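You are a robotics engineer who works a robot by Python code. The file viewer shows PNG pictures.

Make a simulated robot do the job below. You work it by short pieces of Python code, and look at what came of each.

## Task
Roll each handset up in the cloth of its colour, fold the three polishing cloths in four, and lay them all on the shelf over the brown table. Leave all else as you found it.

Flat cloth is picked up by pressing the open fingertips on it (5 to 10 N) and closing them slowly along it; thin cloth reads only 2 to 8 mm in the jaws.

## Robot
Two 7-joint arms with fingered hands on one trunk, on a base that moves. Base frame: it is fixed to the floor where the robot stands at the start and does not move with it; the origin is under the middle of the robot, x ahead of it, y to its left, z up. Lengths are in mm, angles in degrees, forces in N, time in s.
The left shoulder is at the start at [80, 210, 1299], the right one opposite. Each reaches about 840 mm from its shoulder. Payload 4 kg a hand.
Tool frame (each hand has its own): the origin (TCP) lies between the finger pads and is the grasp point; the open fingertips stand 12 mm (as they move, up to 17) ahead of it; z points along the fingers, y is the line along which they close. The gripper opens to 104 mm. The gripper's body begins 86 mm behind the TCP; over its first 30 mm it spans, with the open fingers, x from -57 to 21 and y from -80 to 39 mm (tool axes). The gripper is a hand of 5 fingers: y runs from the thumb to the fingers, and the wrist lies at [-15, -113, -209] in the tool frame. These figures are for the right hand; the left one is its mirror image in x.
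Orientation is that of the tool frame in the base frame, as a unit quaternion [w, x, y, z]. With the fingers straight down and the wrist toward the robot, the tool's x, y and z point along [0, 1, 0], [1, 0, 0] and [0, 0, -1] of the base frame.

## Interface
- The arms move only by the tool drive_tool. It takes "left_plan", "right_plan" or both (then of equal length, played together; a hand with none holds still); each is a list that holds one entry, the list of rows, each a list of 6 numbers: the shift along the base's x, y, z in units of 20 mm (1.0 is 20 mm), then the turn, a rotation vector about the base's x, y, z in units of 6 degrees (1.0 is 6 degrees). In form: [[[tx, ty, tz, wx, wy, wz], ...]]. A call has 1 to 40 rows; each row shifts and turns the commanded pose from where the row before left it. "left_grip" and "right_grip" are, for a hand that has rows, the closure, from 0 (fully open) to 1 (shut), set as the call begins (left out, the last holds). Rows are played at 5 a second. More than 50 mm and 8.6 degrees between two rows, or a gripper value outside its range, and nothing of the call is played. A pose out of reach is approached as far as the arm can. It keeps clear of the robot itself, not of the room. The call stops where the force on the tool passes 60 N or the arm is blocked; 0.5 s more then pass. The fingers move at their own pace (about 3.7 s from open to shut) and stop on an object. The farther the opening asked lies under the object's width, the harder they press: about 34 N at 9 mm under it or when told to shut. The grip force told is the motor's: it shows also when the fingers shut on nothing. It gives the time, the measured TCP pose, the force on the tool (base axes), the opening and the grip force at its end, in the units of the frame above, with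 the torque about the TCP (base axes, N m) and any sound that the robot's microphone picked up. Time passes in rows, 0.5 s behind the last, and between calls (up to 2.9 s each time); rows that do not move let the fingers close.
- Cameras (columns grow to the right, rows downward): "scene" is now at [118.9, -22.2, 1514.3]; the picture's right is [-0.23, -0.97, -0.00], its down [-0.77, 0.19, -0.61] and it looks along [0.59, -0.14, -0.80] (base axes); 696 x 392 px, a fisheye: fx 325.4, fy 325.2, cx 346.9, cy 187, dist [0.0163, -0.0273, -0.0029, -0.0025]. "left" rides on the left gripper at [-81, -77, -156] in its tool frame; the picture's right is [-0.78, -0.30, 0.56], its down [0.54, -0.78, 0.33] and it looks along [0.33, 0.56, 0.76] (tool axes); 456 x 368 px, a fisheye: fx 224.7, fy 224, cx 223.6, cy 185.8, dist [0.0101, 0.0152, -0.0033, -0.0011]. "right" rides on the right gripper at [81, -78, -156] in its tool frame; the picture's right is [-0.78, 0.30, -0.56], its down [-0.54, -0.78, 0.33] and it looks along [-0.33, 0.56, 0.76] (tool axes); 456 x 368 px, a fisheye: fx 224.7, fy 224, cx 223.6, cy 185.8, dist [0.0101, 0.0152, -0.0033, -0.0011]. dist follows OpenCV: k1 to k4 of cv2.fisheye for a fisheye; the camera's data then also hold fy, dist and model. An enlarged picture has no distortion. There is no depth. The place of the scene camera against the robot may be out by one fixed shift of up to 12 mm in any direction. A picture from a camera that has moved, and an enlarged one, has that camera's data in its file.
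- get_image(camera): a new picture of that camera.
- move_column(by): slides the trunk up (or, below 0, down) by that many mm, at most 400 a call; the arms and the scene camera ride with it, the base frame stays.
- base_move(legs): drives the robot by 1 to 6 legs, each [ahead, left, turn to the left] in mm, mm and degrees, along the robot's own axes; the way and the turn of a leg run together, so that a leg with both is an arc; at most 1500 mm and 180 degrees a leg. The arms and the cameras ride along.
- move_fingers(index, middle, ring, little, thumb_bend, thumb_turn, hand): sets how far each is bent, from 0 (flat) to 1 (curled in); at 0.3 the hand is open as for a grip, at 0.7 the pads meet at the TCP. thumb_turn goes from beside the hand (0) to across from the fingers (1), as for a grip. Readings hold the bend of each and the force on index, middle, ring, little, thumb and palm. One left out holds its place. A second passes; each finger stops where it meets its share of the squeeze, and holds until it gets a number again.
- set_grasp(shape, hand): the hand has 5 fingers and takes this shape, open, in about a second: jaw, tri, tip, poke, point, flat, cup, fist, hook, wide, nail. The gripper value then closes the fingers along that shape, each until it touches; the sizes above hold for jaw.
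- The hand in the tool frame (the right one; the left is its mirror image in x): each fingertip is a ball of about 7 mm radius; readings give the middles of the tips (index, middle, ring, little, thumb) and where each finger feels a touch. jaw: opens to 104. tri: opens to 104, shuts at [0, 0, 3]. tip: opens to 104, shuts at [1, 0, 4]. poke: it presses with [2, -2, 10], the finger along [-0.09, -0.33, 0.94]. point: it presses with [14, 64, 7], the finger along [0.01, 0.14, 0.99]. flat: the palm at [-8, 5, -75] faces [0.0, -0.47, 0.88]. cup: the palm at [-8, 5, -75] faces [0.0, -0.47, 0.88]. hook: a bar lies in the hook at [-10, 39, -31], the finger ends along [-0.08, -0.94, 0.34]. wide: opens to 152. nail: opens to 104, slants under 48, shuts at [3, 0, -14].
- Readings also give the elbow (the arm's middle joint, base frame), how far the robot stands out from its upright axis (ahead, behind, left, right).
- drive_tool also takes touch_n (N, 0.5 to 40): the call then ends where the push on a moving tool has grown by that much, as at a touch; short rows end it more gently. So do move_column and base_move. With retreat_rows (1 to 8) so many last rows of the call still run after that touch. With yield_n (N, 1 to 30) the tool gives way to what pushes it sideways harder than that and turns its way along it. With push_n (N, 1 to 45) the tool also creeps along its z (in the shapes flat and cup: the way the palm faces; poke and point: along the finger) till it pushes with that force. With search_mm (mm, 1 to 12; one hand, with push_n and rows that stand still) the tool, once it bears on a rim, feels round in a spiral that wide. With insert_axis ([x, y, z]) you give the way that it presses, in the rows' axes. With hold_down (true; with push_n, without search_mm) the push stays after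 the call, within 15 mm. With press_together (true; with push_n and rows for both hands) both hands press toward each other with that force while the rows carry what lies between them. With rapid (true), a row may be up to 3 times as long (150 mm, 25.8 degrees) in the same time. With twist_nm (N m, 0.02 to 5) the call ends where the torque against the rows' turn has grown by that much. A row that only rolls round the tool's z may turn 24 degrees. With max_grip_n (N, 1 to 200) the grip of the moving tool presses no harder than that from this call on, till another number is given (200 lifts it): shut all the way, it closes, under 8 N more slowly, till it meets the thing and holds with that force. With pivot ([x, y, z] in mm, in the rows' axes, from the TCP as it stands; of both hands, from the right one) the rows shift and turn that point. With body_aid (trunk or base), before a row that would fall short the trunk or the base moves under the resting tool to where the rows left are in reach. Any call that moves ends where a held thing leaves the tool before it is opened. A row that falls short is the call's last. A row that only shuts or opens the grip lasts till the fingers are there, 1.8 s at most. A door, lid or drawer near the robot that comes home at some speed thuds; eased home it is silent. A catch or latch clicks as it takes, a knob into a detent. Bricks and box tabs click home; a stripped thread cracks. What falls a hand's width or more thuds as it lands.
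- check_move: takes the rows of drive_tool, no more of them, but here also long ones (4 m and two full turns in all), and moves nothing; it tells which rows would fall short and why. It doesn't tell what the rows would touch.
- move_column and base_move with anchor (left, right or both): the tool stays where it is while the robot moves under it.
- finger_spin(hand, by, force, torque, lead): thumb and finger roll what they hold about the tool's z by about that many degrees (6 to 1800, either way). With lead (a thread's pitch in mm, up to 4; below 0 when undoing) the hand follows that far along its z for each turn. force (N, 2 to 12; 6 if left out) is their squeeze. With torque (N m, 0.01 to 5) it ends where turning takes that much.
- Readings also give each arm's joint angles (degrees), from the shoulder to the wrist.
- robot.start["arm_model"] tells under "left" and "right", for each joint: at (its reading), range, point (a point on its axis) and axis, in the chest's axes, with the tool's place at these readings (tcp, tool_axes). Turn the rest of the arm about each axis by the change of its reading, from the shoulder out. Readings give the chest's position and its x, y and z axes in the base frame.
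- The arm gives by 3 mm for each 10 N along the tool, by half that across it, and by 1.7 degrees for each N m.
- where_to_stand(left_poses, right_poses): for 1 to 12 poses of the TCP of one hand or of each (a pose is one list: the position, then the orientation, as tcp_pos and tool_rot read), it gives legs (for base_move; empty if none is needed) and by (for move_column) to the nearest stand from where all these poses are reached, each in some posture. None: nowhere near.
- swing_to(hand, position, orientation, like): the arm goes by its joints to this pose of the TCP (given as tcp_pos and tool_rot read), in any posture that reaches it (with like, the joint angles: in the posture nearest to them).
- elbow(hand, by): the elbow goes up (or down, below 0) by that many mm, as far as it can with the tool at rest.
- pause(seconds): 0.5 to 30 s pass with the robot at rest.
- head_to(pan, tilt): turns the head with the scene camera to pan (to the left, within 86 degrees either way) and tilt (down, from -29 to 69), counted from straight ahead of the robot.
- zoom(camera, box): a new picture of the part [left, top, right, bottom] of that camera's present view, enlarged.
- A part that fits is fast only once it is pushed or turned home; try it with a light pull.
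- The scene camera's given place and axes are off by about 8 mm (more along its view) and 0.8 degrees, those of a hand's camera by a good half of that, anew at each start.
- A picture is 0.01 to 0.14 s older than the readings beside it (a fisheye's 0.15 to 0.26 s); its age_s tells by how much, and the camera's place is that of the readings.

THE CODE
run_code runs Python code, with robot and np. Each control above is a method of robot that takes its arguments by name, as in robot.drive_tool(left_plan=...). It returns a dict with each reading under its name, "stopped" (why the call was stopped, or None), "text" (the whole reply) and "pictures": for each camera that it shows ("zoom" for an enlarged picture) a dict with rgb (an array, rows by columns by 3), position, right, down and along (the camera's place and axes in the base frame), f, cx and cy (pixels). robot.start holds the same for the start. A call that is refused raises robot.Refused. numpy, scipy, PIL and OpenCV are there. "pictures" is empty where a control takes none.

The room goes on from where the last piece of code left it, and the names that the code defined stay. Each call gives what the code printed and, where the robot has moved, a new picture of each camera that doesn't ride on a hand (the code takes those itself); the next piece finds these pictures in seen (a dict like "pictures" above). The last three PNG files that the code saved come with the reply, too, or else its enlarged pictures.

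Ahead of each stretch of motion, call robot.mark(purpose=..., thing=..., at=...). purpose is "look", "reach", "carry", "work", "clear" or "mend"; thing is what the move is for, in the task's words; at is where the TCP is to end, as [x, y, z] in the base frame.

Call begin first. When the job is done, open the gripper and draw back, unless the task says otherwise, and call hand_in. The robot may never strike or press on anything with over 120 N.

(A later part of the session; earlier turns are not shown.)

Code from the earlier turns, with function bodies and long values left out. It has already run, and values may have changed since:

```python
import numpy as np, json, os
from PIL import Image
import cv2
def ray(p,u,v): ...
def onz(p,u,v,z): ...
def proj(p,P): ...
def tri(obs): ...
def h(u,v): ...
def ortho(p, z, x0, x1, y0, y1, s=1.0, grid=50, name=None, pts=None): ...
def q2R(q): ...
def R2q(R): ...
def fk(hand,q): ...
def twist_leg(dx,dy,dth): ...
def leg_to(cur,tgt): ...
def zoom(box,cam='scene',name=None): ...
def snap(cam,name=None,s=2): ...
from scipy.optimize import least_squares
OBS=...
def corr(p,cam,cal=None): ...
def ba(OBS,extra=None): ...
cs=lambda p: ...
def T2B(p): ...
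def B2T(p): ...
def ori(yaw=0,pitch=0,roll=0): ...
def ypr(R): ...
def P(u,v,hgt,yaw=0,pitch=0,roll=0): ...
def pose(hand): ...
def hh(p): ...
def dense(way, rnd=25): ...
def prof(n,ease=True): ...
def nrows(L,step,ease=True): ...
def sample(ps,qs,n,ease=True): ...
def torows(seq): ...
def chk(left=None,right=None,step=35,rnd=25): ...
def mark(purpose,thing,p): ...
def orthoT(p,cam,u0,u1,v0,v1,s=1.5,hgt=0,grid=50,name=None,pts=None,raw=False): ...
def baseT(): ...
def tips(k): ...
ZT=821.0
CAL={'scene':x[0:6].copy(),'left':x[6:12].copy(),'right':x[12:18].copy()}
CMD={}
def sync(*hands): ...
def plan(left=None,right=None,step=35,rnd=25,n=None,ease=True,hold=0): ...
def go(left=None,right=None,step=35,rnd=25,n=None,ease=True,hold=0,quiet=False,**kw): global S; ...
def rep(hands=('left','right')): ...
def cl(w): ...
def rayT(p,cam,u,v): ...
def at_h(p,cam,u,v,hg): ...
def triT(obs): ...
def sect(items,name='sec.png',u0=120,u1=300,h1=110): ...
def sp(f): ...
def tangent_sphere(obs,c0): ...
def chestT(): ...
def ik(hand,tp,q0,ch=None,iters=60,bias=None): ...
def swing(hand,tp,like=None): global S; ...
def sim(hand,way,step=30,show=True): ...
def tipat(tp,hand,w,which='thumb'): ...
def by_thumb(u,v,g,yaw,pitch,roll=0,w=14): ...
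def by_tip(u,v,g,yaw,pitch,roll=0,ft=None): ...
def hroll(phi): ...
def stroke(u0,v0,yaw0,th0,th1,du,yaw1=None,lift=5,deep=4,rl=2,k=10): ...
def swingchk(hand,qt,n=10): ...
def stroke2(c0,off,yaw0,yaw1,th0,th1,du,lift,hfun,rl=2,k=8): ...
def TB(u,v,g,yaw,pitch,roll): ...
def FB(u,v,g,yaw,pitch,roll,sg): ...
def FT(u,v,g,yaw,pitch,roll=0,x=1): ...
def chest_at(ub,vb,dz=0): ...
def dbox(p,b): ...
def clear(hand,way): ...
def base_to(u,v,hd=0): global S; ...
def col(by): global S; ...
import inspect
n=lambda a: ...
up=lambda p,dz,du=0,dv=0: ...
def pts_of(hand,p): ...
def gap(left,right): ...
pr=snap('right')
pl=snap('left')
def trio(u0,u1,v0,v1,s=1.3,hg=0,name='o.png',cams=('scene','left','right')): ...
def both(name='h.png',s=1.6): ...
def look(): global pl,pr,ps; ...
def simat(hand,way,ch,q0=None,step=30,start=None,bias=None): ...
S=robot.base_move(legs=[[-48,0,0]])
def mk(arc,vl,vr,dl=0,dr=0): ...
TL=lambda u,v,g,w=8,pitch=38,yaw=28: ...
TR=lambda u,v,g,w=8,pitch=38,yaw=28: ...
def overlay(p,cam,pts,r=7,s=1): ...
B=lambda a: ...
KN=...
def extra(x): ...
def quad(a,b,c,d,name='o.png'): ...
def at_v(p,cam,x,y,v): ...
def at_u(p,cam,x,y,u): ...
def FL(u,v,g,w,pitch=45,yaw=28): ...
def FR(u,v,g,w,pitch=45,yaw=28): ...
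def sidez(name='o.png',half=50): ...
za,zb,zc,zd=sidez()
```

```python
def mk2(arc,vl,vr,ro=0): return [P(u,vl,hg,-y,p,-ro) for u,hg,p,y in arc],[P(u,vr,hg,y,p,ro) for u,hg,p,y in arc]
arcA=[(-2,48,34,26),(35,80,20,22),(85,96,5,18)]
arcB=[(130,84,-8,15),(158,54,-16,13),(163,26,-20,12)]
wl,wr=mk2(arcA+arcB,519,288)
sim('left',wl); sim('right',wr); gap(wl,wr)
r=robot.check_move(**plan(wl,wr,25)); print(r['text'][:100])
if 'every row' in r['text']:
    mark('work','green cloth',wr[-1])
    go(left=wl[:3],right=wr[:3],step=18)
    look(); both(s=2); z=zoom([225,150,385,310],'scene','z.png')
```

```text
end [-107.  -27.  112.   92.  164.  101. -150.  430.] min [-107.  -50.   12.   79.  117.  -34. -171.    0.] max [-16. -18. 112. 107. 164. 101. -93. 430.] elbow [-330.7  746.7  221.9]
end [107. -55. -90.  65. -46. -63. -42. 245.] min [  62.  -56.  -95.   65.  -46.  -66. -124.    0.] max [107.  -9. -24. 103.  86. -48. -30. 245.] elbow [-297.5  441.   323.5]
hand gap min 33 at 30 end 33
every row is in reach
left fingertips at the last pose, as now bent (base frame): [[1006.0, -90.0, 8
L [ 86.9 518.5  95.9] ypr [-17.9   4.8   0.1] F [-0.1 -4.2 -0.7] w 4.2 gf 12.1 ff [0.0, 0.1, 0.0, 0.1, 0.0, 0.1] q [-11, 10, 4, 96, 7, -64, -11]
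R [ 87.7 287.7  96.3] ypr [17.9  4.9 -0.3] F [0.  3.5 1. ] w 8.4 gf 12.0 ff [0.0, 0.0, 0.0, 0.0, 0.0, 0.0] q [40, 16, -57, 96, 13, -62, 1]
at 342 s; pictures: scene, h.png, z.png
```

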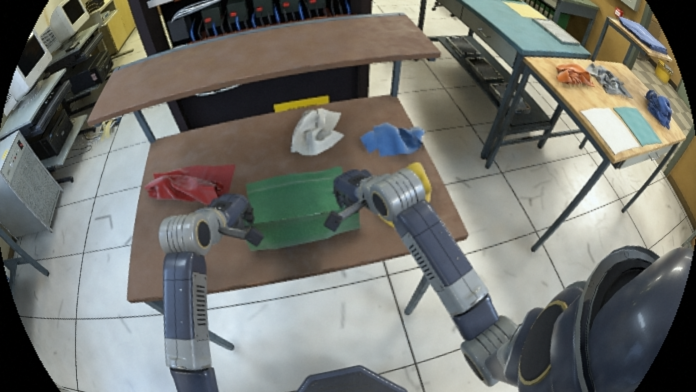

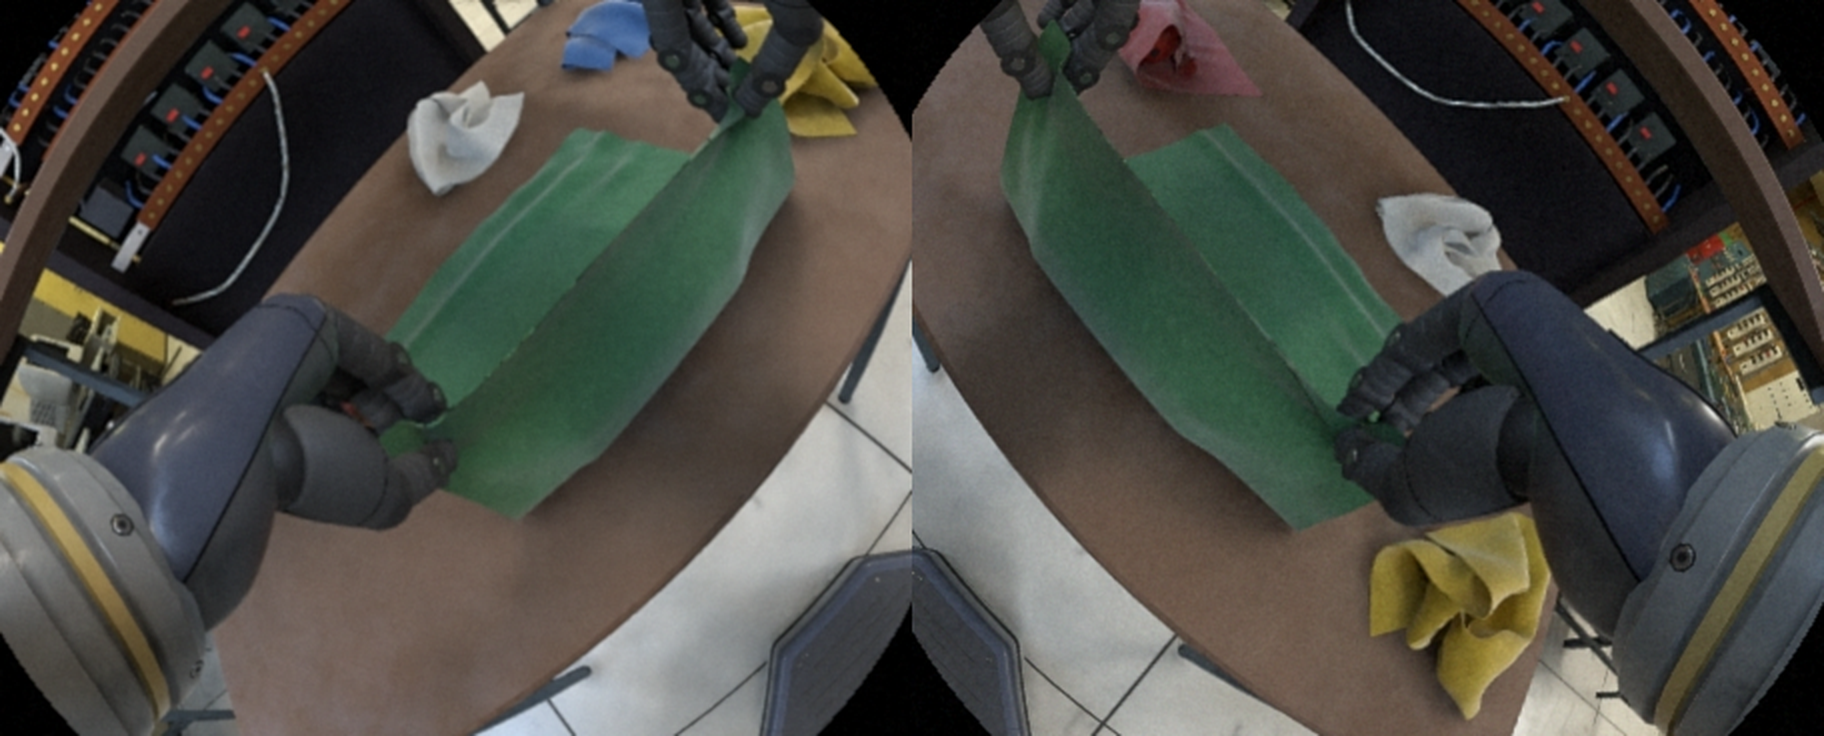

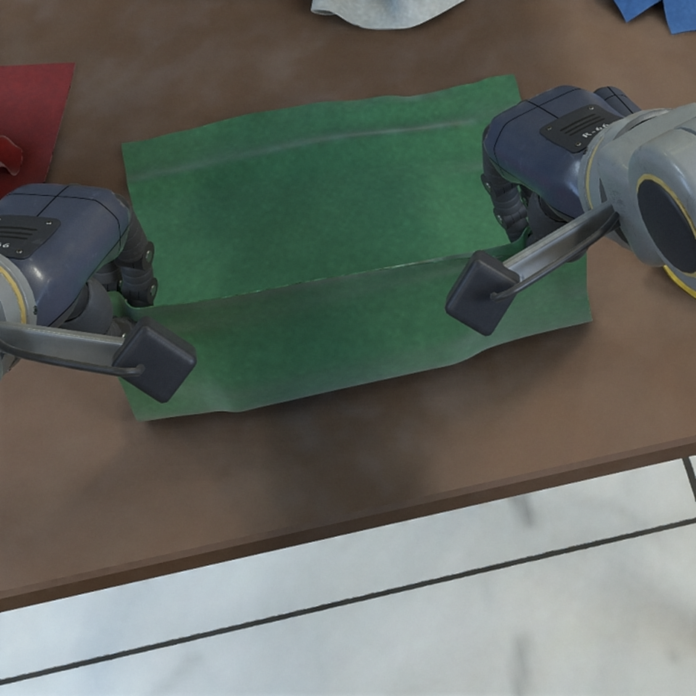

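```python
wl,wr=mk2([(125,86,-8,15),(152,60,-16,13),(157,44,-18,12)],517.5,289.5)
sim('left',wl); sim('right',wr); gap(wl,wr)
go(left=wl,right=wr,step=18)
look(); both(s=2); z=zoom([225,150,385,310],'scene','z.png'); ps=z; trio(40,330,230,580,s=1.5,hg=1)
```

```text
end [-11.  39.   3.  53.  -1. -73.  -4.   0.] min [-12.  10.   3.  53.  -1. -75. -11.   0.] max [-11.  39.   4.  95.   7. -64.  -4.   0.] elbow [-178.4  583.6  248.4]
end [ 14.  46. -50.  53.  29. -69.  13.   0.] min [ 14.  16. -57.  53.  14. -71.   0.   0.] max [ 41.  46. -50.  96.  29. -62.  13.   0.] elbow [-152.3  133.7  275.9]
hand gap min 32 at 30 end 32
L [158.9 516.6  45.1] ypr [-11.7 -18.2   0.2] F [-0.6 -2.7  2. ] w 4.2 gf 12.4 ff [0.1, 0.0, 0.1, 0.0, 0.0, 0.0] q [-11, 39, 3, 53, -1, -73, -4]
R [160.2 288.6  45. ] ypr [ 11.8 -18.1  -0.2] F [-1.   2.2  2.2] w 8.4 gf 11.7 ff [0.0, 0.0, 0.1, 0.1, 0.0, 0.1] q [14, 46, -50, 53, 29, -69, 13]
at 344 s; pictures: scene, h.png, z.png, o.png
```

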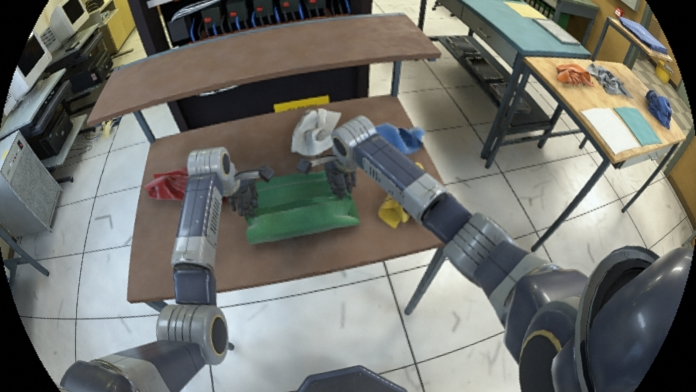

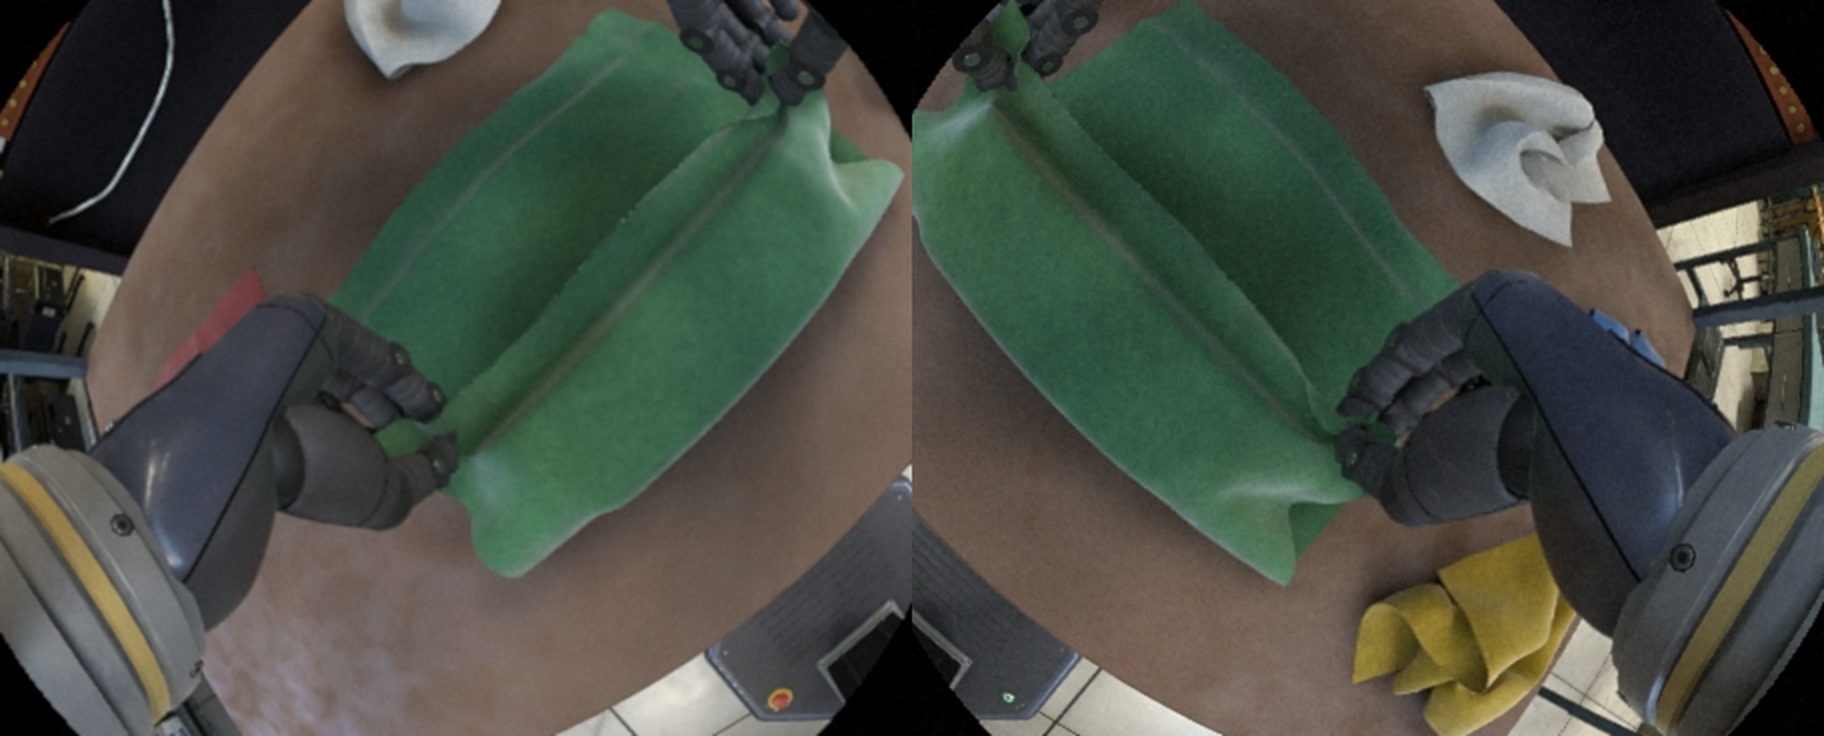

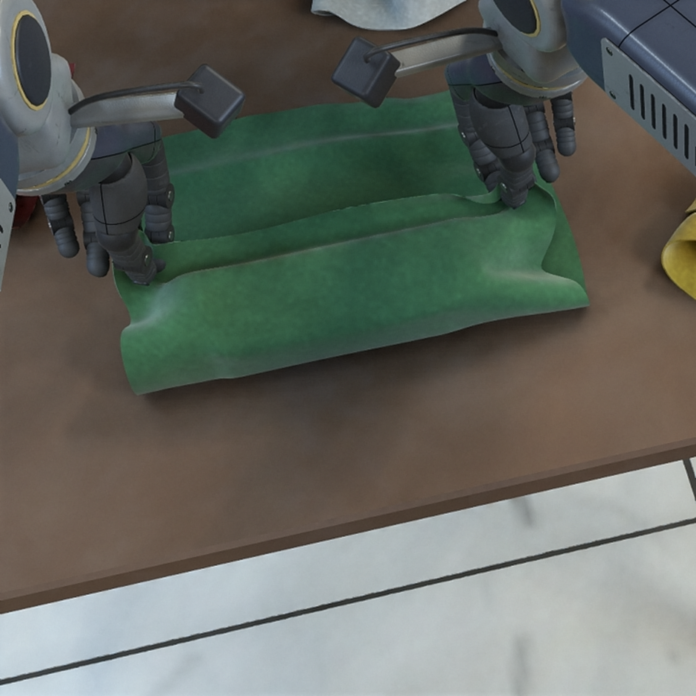

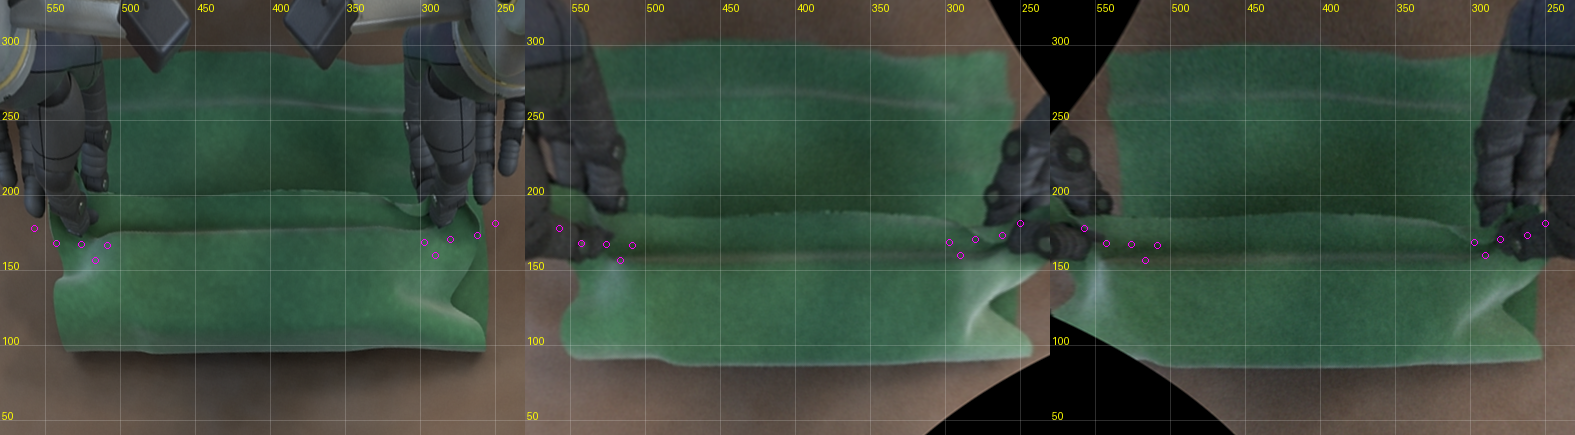

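```python
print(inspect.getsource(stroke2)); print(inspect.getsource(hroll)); print(FT)
wl,wr=mk2([(158,34,-20,12)],517.5,289.5)
go(left=wl,right=wr,n=2,quiet=True)
mark('clear','green cloth',P(190,275,70))
go(left=[P(168,519,36,-12,-20,0)],right=[P(168,288,36,12,-20,0)],left_grip=cl(50),right_grip=cl(50),n=4,ease=False,quiet=True)
go(left=[P(192,528,40,-12,-18,0),P(195,540,85,-12,-5,0)],right=[P(192,279,40,12,-18,0),P(195,270,85,12,-5,0)],n=5,rnd=12)
look(); both(s=2); z=zoom([225,150,385,310],'scene','z.png'); ps=z; trio(40,330,230,580,s=1.5,hg=1)
```

```text
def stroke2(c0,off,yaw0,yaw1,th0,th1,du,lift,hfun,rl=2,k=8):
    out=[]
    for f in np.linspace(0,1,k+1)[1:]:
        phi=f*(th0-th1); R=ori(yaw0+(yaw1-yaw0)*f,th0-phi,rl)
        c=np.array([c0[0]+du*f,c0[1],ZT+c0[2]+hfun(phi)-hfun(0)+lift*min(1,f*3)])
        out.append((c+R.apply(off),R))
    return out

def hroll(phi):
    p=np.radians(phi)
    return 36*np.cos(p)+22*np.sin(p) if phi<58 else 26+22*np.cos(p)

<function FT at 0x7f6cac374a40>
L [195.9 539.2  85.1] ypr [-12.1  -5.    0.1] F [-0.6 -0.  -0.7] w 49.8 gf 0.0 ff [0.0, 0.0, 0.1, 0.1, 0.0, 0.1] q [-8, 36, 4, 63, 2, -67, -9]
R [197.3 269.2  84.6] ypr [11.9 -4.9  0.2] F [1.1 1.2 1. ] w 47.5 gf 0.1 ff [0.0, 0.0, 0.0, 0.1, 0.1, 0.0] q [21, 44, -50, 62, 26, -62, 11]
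at 348 s; pictures: scene, h.png, z.png, o.png
```

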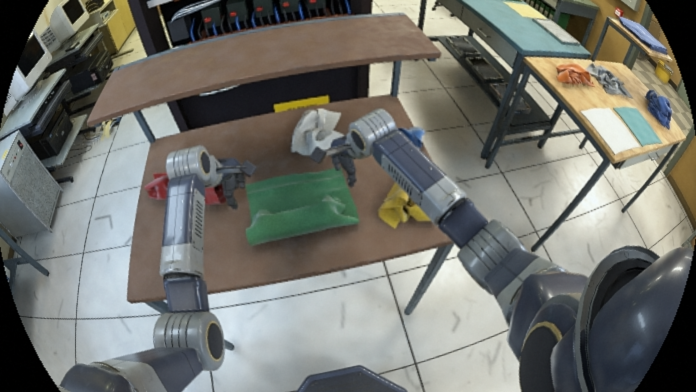

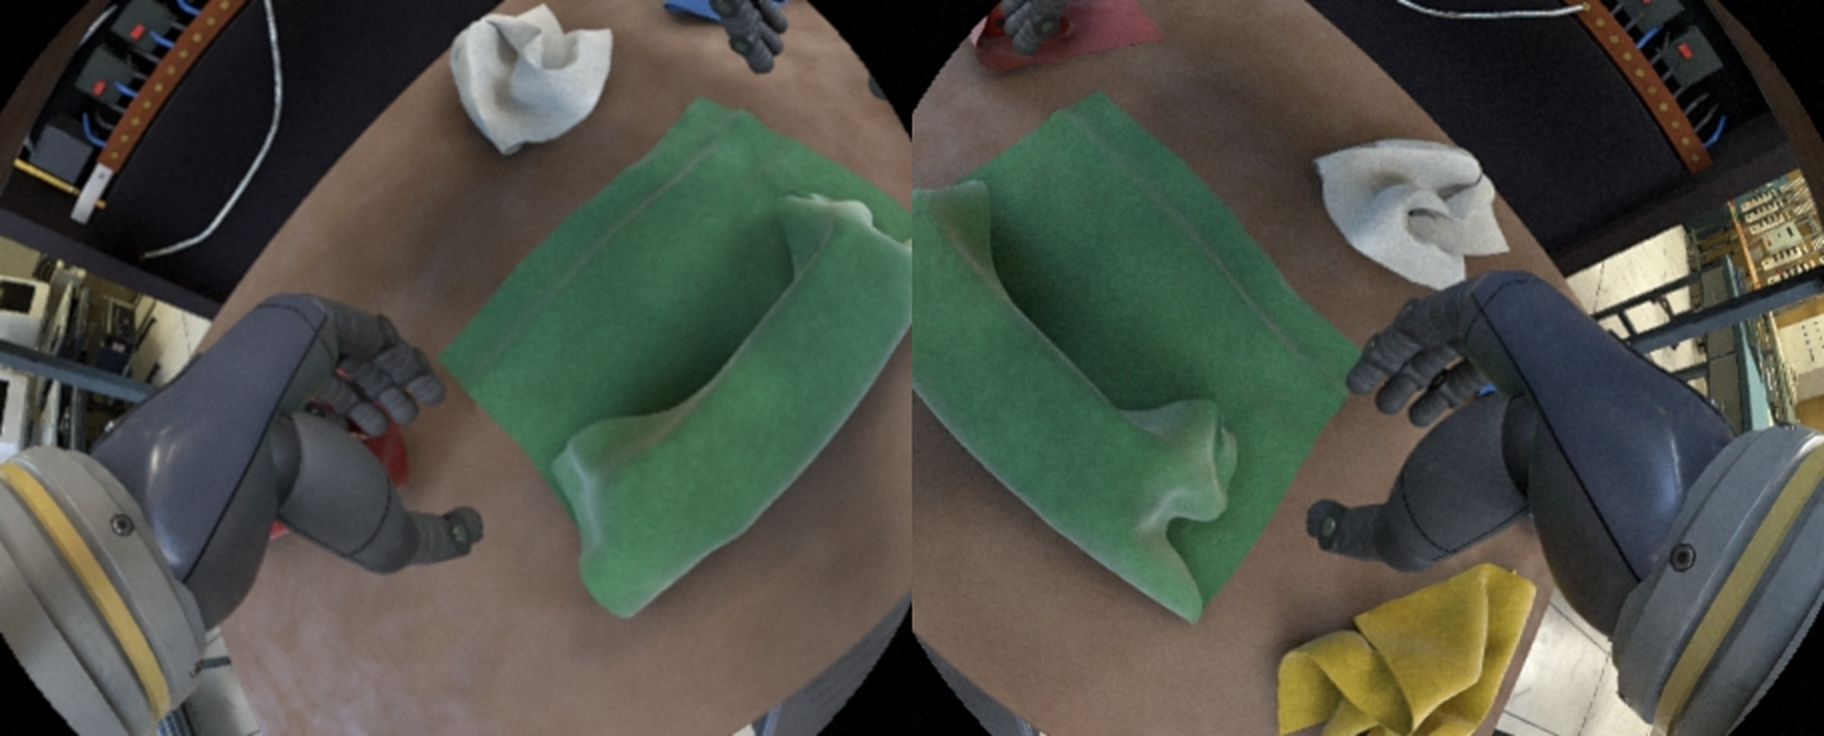

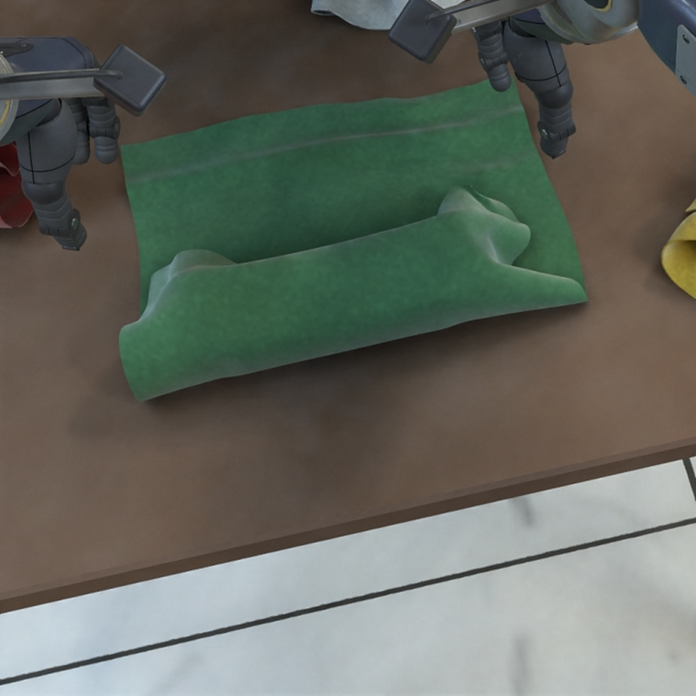

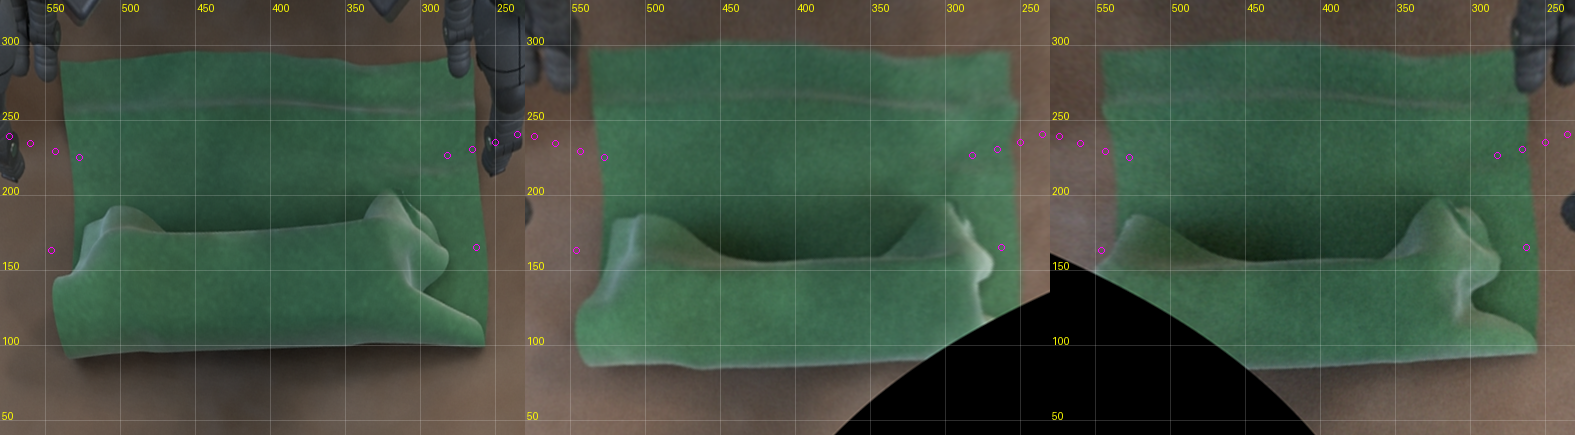

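```python
def zoom_at(cam,X,half):
    p={'left':pl,'right':pr,'scene':snap('scene')}[cam] if cam=='scene' else {'left':pl,'right':pr}[cam]
    uv=proj(corr(p,cam),B(X)); W,H=(696,392) if cam=='scene' else (456,368)
    x0=float(np.clip(uv[0]-half,0,W-2*half)); y0=float(np.clip(uv[1]-half,0,H-2*half))
    return zoom([x0,y0,x0+2*half,y0+2*half],cam)
def hmap(views,u0,u1,v0,v1,hs,s=1.0,win=17):
    best=None; sc=[]
    for hg in hs:
        ims=[]
        for p,c in views:
            im=orthoT(p,c,u0,u1,v0,v1,s=s,hgt=hg,raw=True).astype(np.float32).mean(2); ok=cv2.erode((im>1).astype(np.uint8),np.ones((5,5)))
            im=np.log(im+8); im=cv2.GaussianBlur(im,(0,0),0.9*s)-cv2.GaussianBlur(im,(0,0),4*s); ims.append((im*ok,ok))
        t=0;k=0
        for i in range(len(ims)):
            for j in range(i):
                a,b=ims[i][0],ims[j][0]; f=lambda x:cv2.GaussianBlur(x,(0,0),win*s/3)
                t=t+f(a*b)/np.sqrt(f(a*a)*f(b*b)+1e-12); k+=1
        sc.append(t/k)
    sc=np.array(sc); return np.array(hs)[sc.argmax(0)],sc.max(0),sc
zl=zoom_at('left',[125,420,40],110); zr=zoom_at('right',[125,390,40],110); zs=zoom([240,180,370,260],'scene')
Image.fromarray(np.hstack([zl['rgb'],zr['rgb']])).save('h.png')
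H,C,sc=hmap([(zl,'left'),(zr,'right'),(zs,'scene')],70,220,270,540,np.arange(-4,70,1.5))
def showH(H,C,name='o.png',hmax=70,thr=0.25,s=3):
    im=cv2.applyColorMap(np.clip(H/hmax*255,0,255).astype(np.uint8),cv2.COLORMAP_TURBO)[...,::-1].copy(); im[C<thr]//=4
    Image.fromarray(im).resize((im.shape[1]*s,im.shape[0]*s),Image.NEAREST).save(name)
showH(H,C)
for v in (490,450,410,370,335):
    print(v,[(u,int(H[220-u,540-v])) for u in range(90,170,8) if C[220-u,540-v]>0.25])
```

```text
490 [(90, 14), (98, 14)]
450 [(90, 18), (98, 18), (106, 24), (130, 41), (138, 36), (146, 35), (154, 33), (162, 33)]
410 [(90, 20), (98, 20), (106, 20), (114, 24), (122, 24), (130, 44), (138, 41), (146, 41), (154, 41), (162, 41)]
370 [(90, 18), (98, 18), (106, 18), (138, 44), (146, 44), (154, 44), (162, 44)]
335 [(90, 18), (98, 18), (106, 18), (114, 50), (122, 51), (130, 53), (154, 27), (162, 27)]
at 348 s; pictures: h.png, o.png
```

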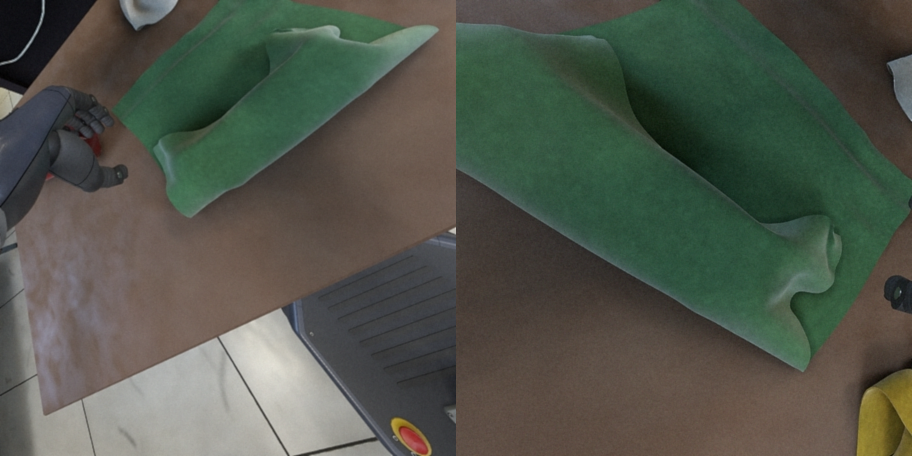

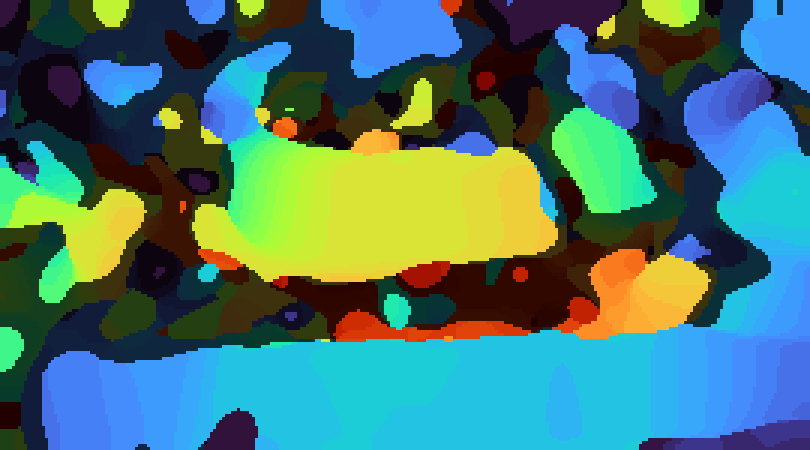

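```python
def hmap(views,u0,u1,v0,v1,hs,s=1.0,wu=3.5,wv=8,cl_=0.012,s1=0.8,s2=2.5):
    sc=[]
    for hg in hs:
        ims=[]
        for p,c in views:
            im=orthoT(p,c,u0,u1,v0,v1,s=s,hgt=hg,raw=True).astype(np.float32).mean(2); ok=cv2.erode((im>1).astype(np.uint8),np.ones((7,7)))
            im=np.log(im+8); im=cv2.GaussianBlur(im,(0,0),s1*s)-cv2.GaussianBlur(im,(0,0),s2*s); ims.append(np.clip(im,-cl_,cl_)*ok)
        t=0;k=0; f=lambda x:cv2.GaussianBlur(x,(0,0),sigmaX=wv*s,sigmaY=wu*s)
        for i in range(len(ims)):
            for j in range(i):
                a,b=ims[i],ims[j]; t=t+f(a*b)/np.sqrt(f(a*a)*f(b*b)+1e-14); k+=1
        sc.append(t/k)
    sc=np.array(sc); return np.array(hs)[sc.argmax(0)],sc.max(0),sc
zl=zoom_at('left',[125,430,40],55); zr=zoom_at('right',[125,380,40],55)
Image.fromarray(np.hstack([zl['rgb'],zr['rgb']])).save('h.png')
hs=np.arange(-4,70,1.0)
H,C,sc=hmap([(zl,'left'),(zr,'right')],70,220,330,480,hs)
showH(H,C,thr=0.3)
sec=np.hstack([sc[::-1,::-1,480-v-6:480-v+6].mean(2) for v in (435,405,375)])
Image.fromarray(np.clip(sec*400,0,255).astype(np.uint8)).resize((sec.shape[1]*3,sec.shape[0]*3),Image.NEAREST).save('s.png')
for v in (435,405,375):
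    print(v,[(u,int(H[220-u,480-v])) for u in range(90,200,6) if C[220-u,480-v]>0.3])
```

```text
435 [(90, 0), (96, 1), (126, 66), (132, 67), (138, 10), (144, 33), (150, 20), (156, 15), (162, 11), (174, 12), (180, 13), (186, 12), (192, 23), (198, 25)]
405 [(90, 27), (96, 55), (102, 61), (108, 61), (120, 65), (126, 65), (138, 67), (144, 68), (150, 51), (156, 25), (162, 11), (180, 13), (186, 12), (192, 12), (198, 11)]
375 [(90, -3), (96, 0), (126, 63), (132, 64), (138, 64), (144, 62), (150, 37), (156, 8), (162, -4), (168, 11), (174, 11), (180, 12), (186, 12), (192, 14), (198, 22)]
at 348 s; pictures: h.png, o.png, s.png
```

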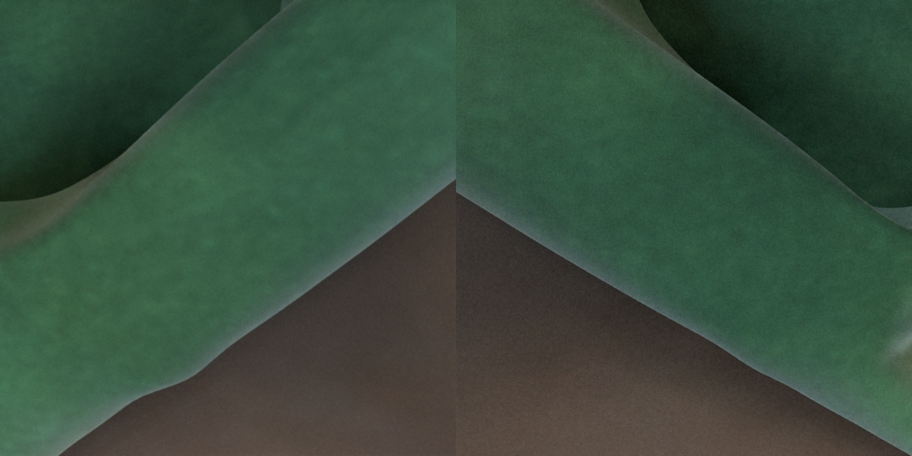

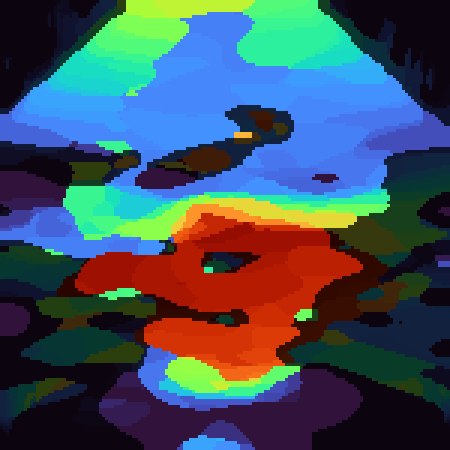

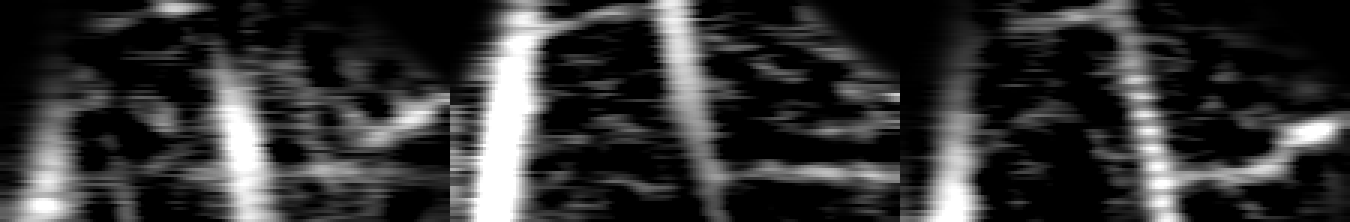

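```python
def match_plane(pa,ca,pb,cb,pts,hg,half=22,srch=9,s=2.0,thr=0.45):
    out=[]
    def pre(p,c,u,v,r):
        im=orthoT(p,c,u-r,u+r,v-r,v+r,s=s,hgt=hg,raw=True).astype(np.float32).mean(2)
        if im.min()<2: return None
        im=np.log(im+8); return cv2.GaussianBlur(im,(0,0),1.0*s)-cv2.GaussianBlur(im,(0,0),5*s)
    for u,v in pts:
        a=pre(pa,ca,u,v,half); b=pre(pb,cb,u,v,half+srch)
        if a is None or b is None: continue
        r=cv2.matchTemplate(b,a,cv2.TM_CCOEFF_NORMED); _,m,_,(x,y)=cv2.minMaxLoc(r)
        if m<thr or min(x,y)<1 or max(x,y)>r.shape[0]-2: continue
        sx=x+0.5*(r[y,x-1]-r[y,x+1])/(r[y,x-1]-2*m+r[y,x+1]); sy=y+0.5*(r[y-1,x]-r[y+1,x])/(r[y-1,x]-2*m+r[y+1,x])
        du=srch-sy/s; dv=srch-sx/s
        out.append((u,v,du,dv,m))
    return out
pts=[(225,460),(225,400),(225,345),(50,400),(50,470),(50,330),(340,460),(30,560),(120,600),(200,590)]
M=[]
for u,v in pts:
    a=zoom_at('left',[u,v,0],45); b=zoom_at('right',[u,v,0],45); c=zoom_at('scene',[u,v,0],30)
    hg=1.5 if (100<u<290 and 270<v<530) else 0
    for (pa,ca,pb,cb) in ((a,'left',b,'right'),(a,'left',c,'scene'),(b,'right',c,'scene')):
        m=match_plane(pa,ca,pb,cb,[(u,v)],hg,thr=0.3)
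        if m: print(ca,cb,np.round(m[0],2)); M.append((pa,ca,pb,cb,m[0],hg))
```

```text
left right [225.  460.    0.7   6.4   0.7]
left scene [225.  460.   -4.6   3.6   0.7]
right scene [225.  460.   -5.5  -2.4   0.6]
left right [225.  400.    1.1   6.1   0.4]
left scene [225.  400.   -3.5   4.4   0.7]
right scene [225.  400.   -4.9  -1.5   0.6]
left right [225.  345.    1.2   5.6   0.6]
left scene [225.  345.   -2.8   5.1   0.6]
right scene [225.  345.   -4.7  -0.4   0.7]
left scene [ 50.  470.   -1.5   2.5   0.5]
left right [340.  460.    2.8   6.9   0.5]
left scene [340.  460.   -7.3   6.    0.5]
right scene [340.  460.   -8.1  -1.4   0.5]
left scene [ 30.  560.   -1.3   8.1   0.3]
left scene [120.  600.   -6.2   0.2   0.3]
at 348 s; pictures: 618_zoom.png, 619_zoom.png, 621_zoom.png
```

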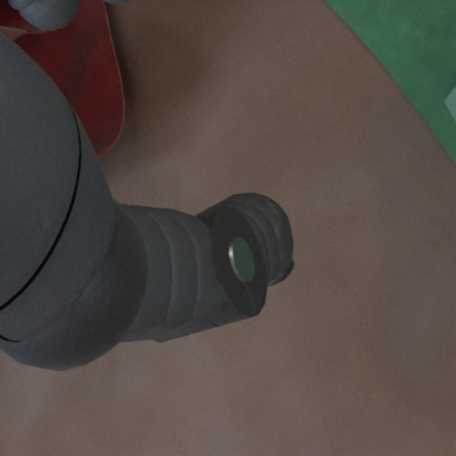

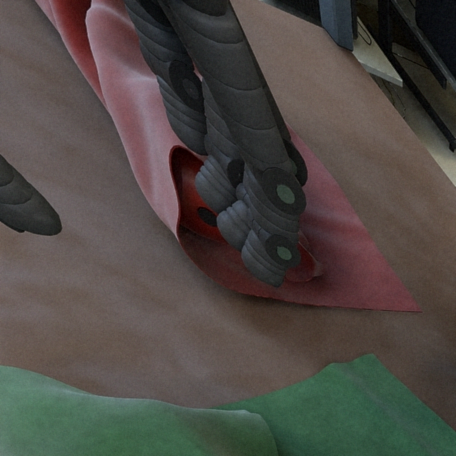

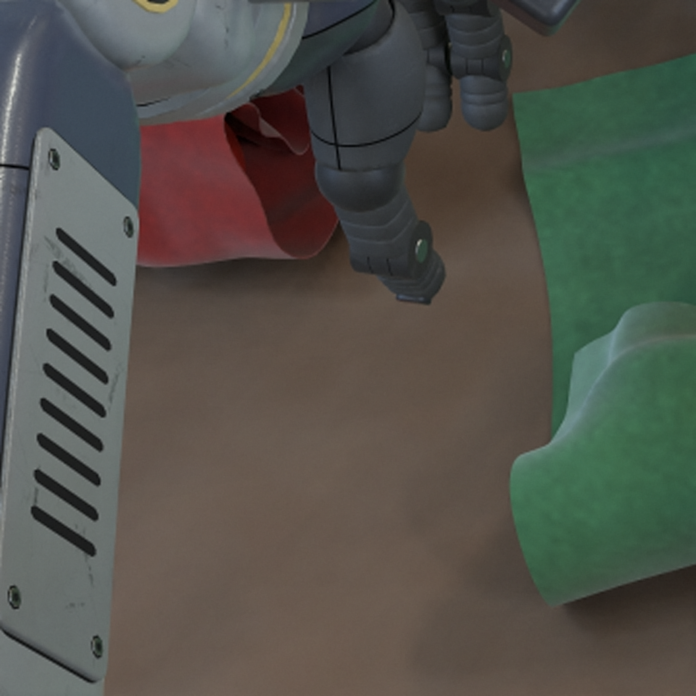

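```python
PAIRS=[]
def strip(p): return {k:v for k,v in p.items() if k!='rgb'}
def addpairs(M):
    for pa,ca,pb,cb,(u,v,du,dv,m),hg in M:
        if m<0.38: continue
        PAIRS.append((strip(pa),ca,proj(corr(pa,ca),B([u,v,hg])),strip(pb),cb,proj(corr(pb,cb),B([u+du,v+dv,hg])),hg))
addpairs(M)
tl,tr=tips('left'),tips('right')
KN+= [('scene',z,B(tl[4]),68,236),('scene',z,B(tr[4]),556,143)]
def refit(wold=0.5,verbose=True):
    names=list(OBS)
    def res(x):
        cal={'scene':x[0:6],'left':x[6:12],'right':x[12:18]}; zt=ZT+1.5+x[18]; out=[]
        for i,nm in enumerate(names):
            Pp=np.array([x[19+2*i],x[20+2*i],zt])
            for cam,p,u,v in OBS[nm]:
                q=corr(p,cam,cal[cam]); e=(proj(q,Pp)-[u,v])/p['f']*np.linalg.norm(Pp-q['position']); out+=list(e/2.5*wold*2)
        for cam,p,X,u,v in KN:
            q=corr(p,cam,cal[cam]); e=(proj(q,X)-[u,v])/p['f']*np.linalg.norm(X-q['position']); out+=list(e/2.0)
        for pa,ca,ua,pb,cb,ub,hg in PAIRS:
            qa=corr(pa,ca,cal[ca]); qb=corr(pb,cb,cal[cb]); zz=ZT+hg+x[18]
            da=ray(qa,*ua); db=ray(qb,*ub)
            A=qa['position']+da*(zz-qa['position'][2])/da[2]; Bq=qb['position']+db*(zz-qb['position'][2])/db[2]
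            out+=list((A-Bq)[:2]*min(-da[2],-db[2])/0.7)
        out+=list(x[0:3]/8)+list(x[3:6]/0.6)+[x[18]/1.0]
        for k in (6,12): out+=list(x[k:k+3]/3)+list(x[k+3:k+6]/0.35)
        return np.array(out)
    x0=np.r_[CAL['scene'],CAL['left'],CAL['right'],0,np.concatenate([onz(*OBS[nm][0][1:],ZT)[:2] for nm in names])]
    s=least_squares(res,x0,loss='soft_l1'); x=s.x
    n1=2*sum(len(OBS[nm]) for nm in names); n2=n1+2*len(KN); n3=n2+2*len(PAIRS)
    if verbose: print(np.round(x[:19],2)); print('old',np.sqrt(np.mean(s.fun[:n1]**2)),'kn',np.round(s.fun[n1:n2]*2,1),'pairs',np.sqrt(np.mean(s.fun[n2:n3]**2)))
    return x
x=refit()
CAL['scene']=x[0:6].copy(); CAL['left']=x[6:12].copy(); CAL['right']=x[12:18].copy()
H,C,sc=hmap([(zl,'left'),(zr,'right')],70,220,330,480,hs)
sec=np.hstack([sc[::-1,::-1,480-v-6:480-v+6].mean(2) for v in (435,405,375)])
Image.fromarray(np.clip(sec*400,0,255).astype(np.uint8)).resize((sec.shape[1]*3,sec.shape[0]*3),Image.NEAREST).save('s.png')
for v in (435,405,375):
    print(v,[(u,int(H[220-u,480-v])) for u in range(90,200,6) if C[220-u,480-v]>0.3])
trio(40,330,230,580,s=1.5,hg=1)
```

```text
[11.6 -9.9 13.  -0.3 -1.1 -0.1  2.7  1.  -4.   0.2  0.3 -0.1 -1.5  4.4
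  4.7 -0.   0.4  0.1  1.1]
old 0.748526945982133 kn [ 6.7 -4.5  6.3 -3.1 -5.2 -5.  -4.6 -3.7  1.3 -0.7  1.7 -0.1  0.5 -1.2
  0.7 -0.   0.1 -0.1  2.2 -0.5  5.   1.1 -0.6  1.2] pairs 0.7953060930263428
435 [(90, 9), (96, 10), (108, 1), (126, 58), (132, 58), (138, 56), (144, 42), (150, 25), (156, 18), (162, 2), (174, 2), (180, 3), (186, 3), (192, 3), (198, 14)]
405 [(90, 22), (96, 38), (102, 50), (108, 50), (114, 53), (120, 55), (126, 55), (132, 55), (138, 57), (144, 57), (150, 35), (156, 19), (162, 3), (180, 4), (186, 4), (192, 2), (198, 2)]
375 [(90, -4), (96, 8), (120, 52), (126, 55), (132, 55), (138, 56), (144, 54), (150, 31), (156, 15), (162, 1), (168, 1), (174, 2), (180, 2), (186, 2), (192, 4), (198, 13)]
at 348 s; pictures: s.png, o.png
```

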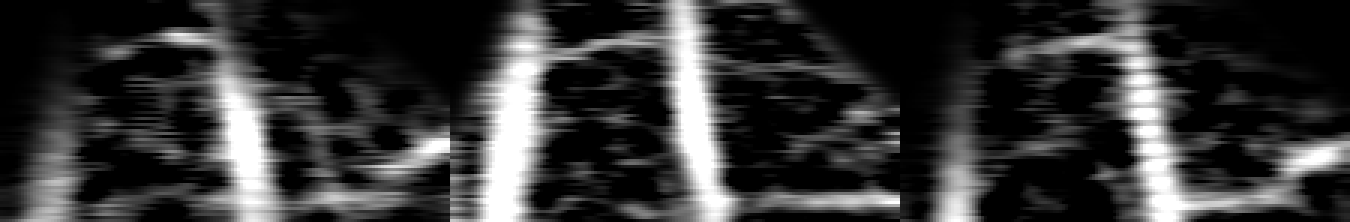

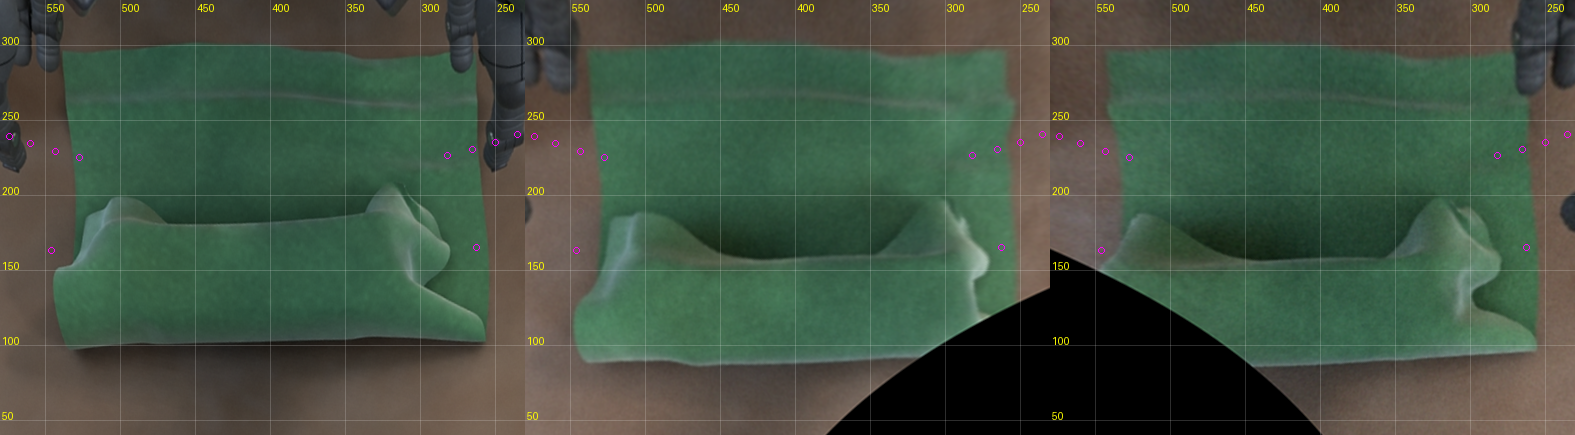

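```python
def stroke(c0,yaw,th0,th1,rl,deep=8,lift=3,k=8,phi0=0):
    out=[]
    for f in np.linspace(0,1,k+1):
        phi=f*(th0-th1); R=ori(yaw,0,0)*ori(0,0,0).inv()*ori(0,th0-phi,rl)
        pr_=np.radians(phi)
        du=(22-22*np.cos(pr_)+36*np.sin(pr_)) if phi<58 else (22+26*(pr_-np.radians(58))+22*np.sin(pr_))
        c=np.array([c0[0]+du*np.cos(np.radians(yaw)),c0[1]+du*np.sin(np.radians(yaw)),ZT+c0[2]+hroll(phi)-36+lift*min(1,f*3)])
        out.append((c+R.apply([0,0,deep]),R))
    return out
for vb in (403,470):
  for ub in (-300,-270):
    for rl in (-20,0,15):
        st=stroke((125,411,38),2,37,-48,rl)
        pre=(st[0][0]-st[0][1].apply([0,0,50]),st[0][1])
        ch=chest_at(ub,vb)
        q0,e,el=ik('right',CMD['right'],S['right_joint angles'],ch=ch)
        o=simat('right',[pre]+st,ch,q0=q0,step=20)
        print(vb,ub,rl,'min',o.min(0).round().astype(int).tolist(),'max',o.max(0).round().astype(int).tolist(),'jump',np.abs(np.diff(o[:,:7],axis=0)).max().round())
```

```text
403 -300 -20 min [36, -63, -96, 34, -102, -80, 0, 0, -314, 121, 194] max [107, 21, -58, 101, 12, -47, 87, 178, -156, 455, 357] jump 12.0
403 -300 0 min [39, -61, -91, 46, -69, -81, -6, 0, -373, 121, 194] max [107, 21, -44, 104, 12, 21, 11, 184, -156, 451, 347] jump 12.0
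403 -300 15 min [21, -58, -90, 53, -54, -84, -28, 0, -379, 121, 194] max [107, 21, -36, 105, 19, 10, 11, 191, -156, 442, 333] jump 9.0
403 -270 -20 min [37, -64, -90, 39, -116, -80, -1, 0, -342, 140, 194] max [107, 13, -61, 106, 8, -33, 91, 136, -129, 463, 368] jump 17.0
403 -270 0 min [42, -63, -90, 51, -66, -82, -14, 0, -366, 140, 194] max [107, 13, -41, 108, 8, 22, 7, 143, -132, 459, 360] jump 11.0
403 -270 15 min [14, -61, -90, 58, -51, -85, -36, 0, -372, 140, 194] max [107, 13, -32, 109, 24, 13, 7, 149, -133, 455, 353] jump 10.0
470 -300 -20 min [50, -66, -90, 45, -86, -79, -40, 0, -349, 182, 194] max [107, 20, -34, 106, 18, 38, 5, 164, -159, 541, 387] jump 26.0
470 -300 0 min [33, -66, -90, 54, -66, -83, -44, 0, -393, 182, 194] max [107, 20, -36, 108, 18, 10, -2, 183, -158, 533, 378] jump 10.0
470 -300 15 min [26, -55, -90, 60, -52, -87, -116, 0, -386, 182, 194] max [107, 20, -23, 107, 107, -11, -2, 198, -167, 501, 320] jump 37.0
470 -270 -20 min [53, -66, -90, 50, -86, -80, -45, 0, -337, 208, 194] max [107, 12, -34, 110, 15, 36, -7, 124, -128, 541, 385] jump 33.0
470 -270 0 min [25, -66, -90, 59, -63, -84, -57, 0, -387, 208, 194] max [107, 12, -32, 112, 23, 14, -7, 145, -129, 540, 382] jump 10.0
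470 -270 15 min [22, -53, -90, 65, -48, -89, -119, 0, -375, 208, 194] max [107, 12, -21, 111, 106, -9, -7, 160, -139, 495, 311] jump 27.0
at 348 s; pictures: none, as the robot has not moved
```

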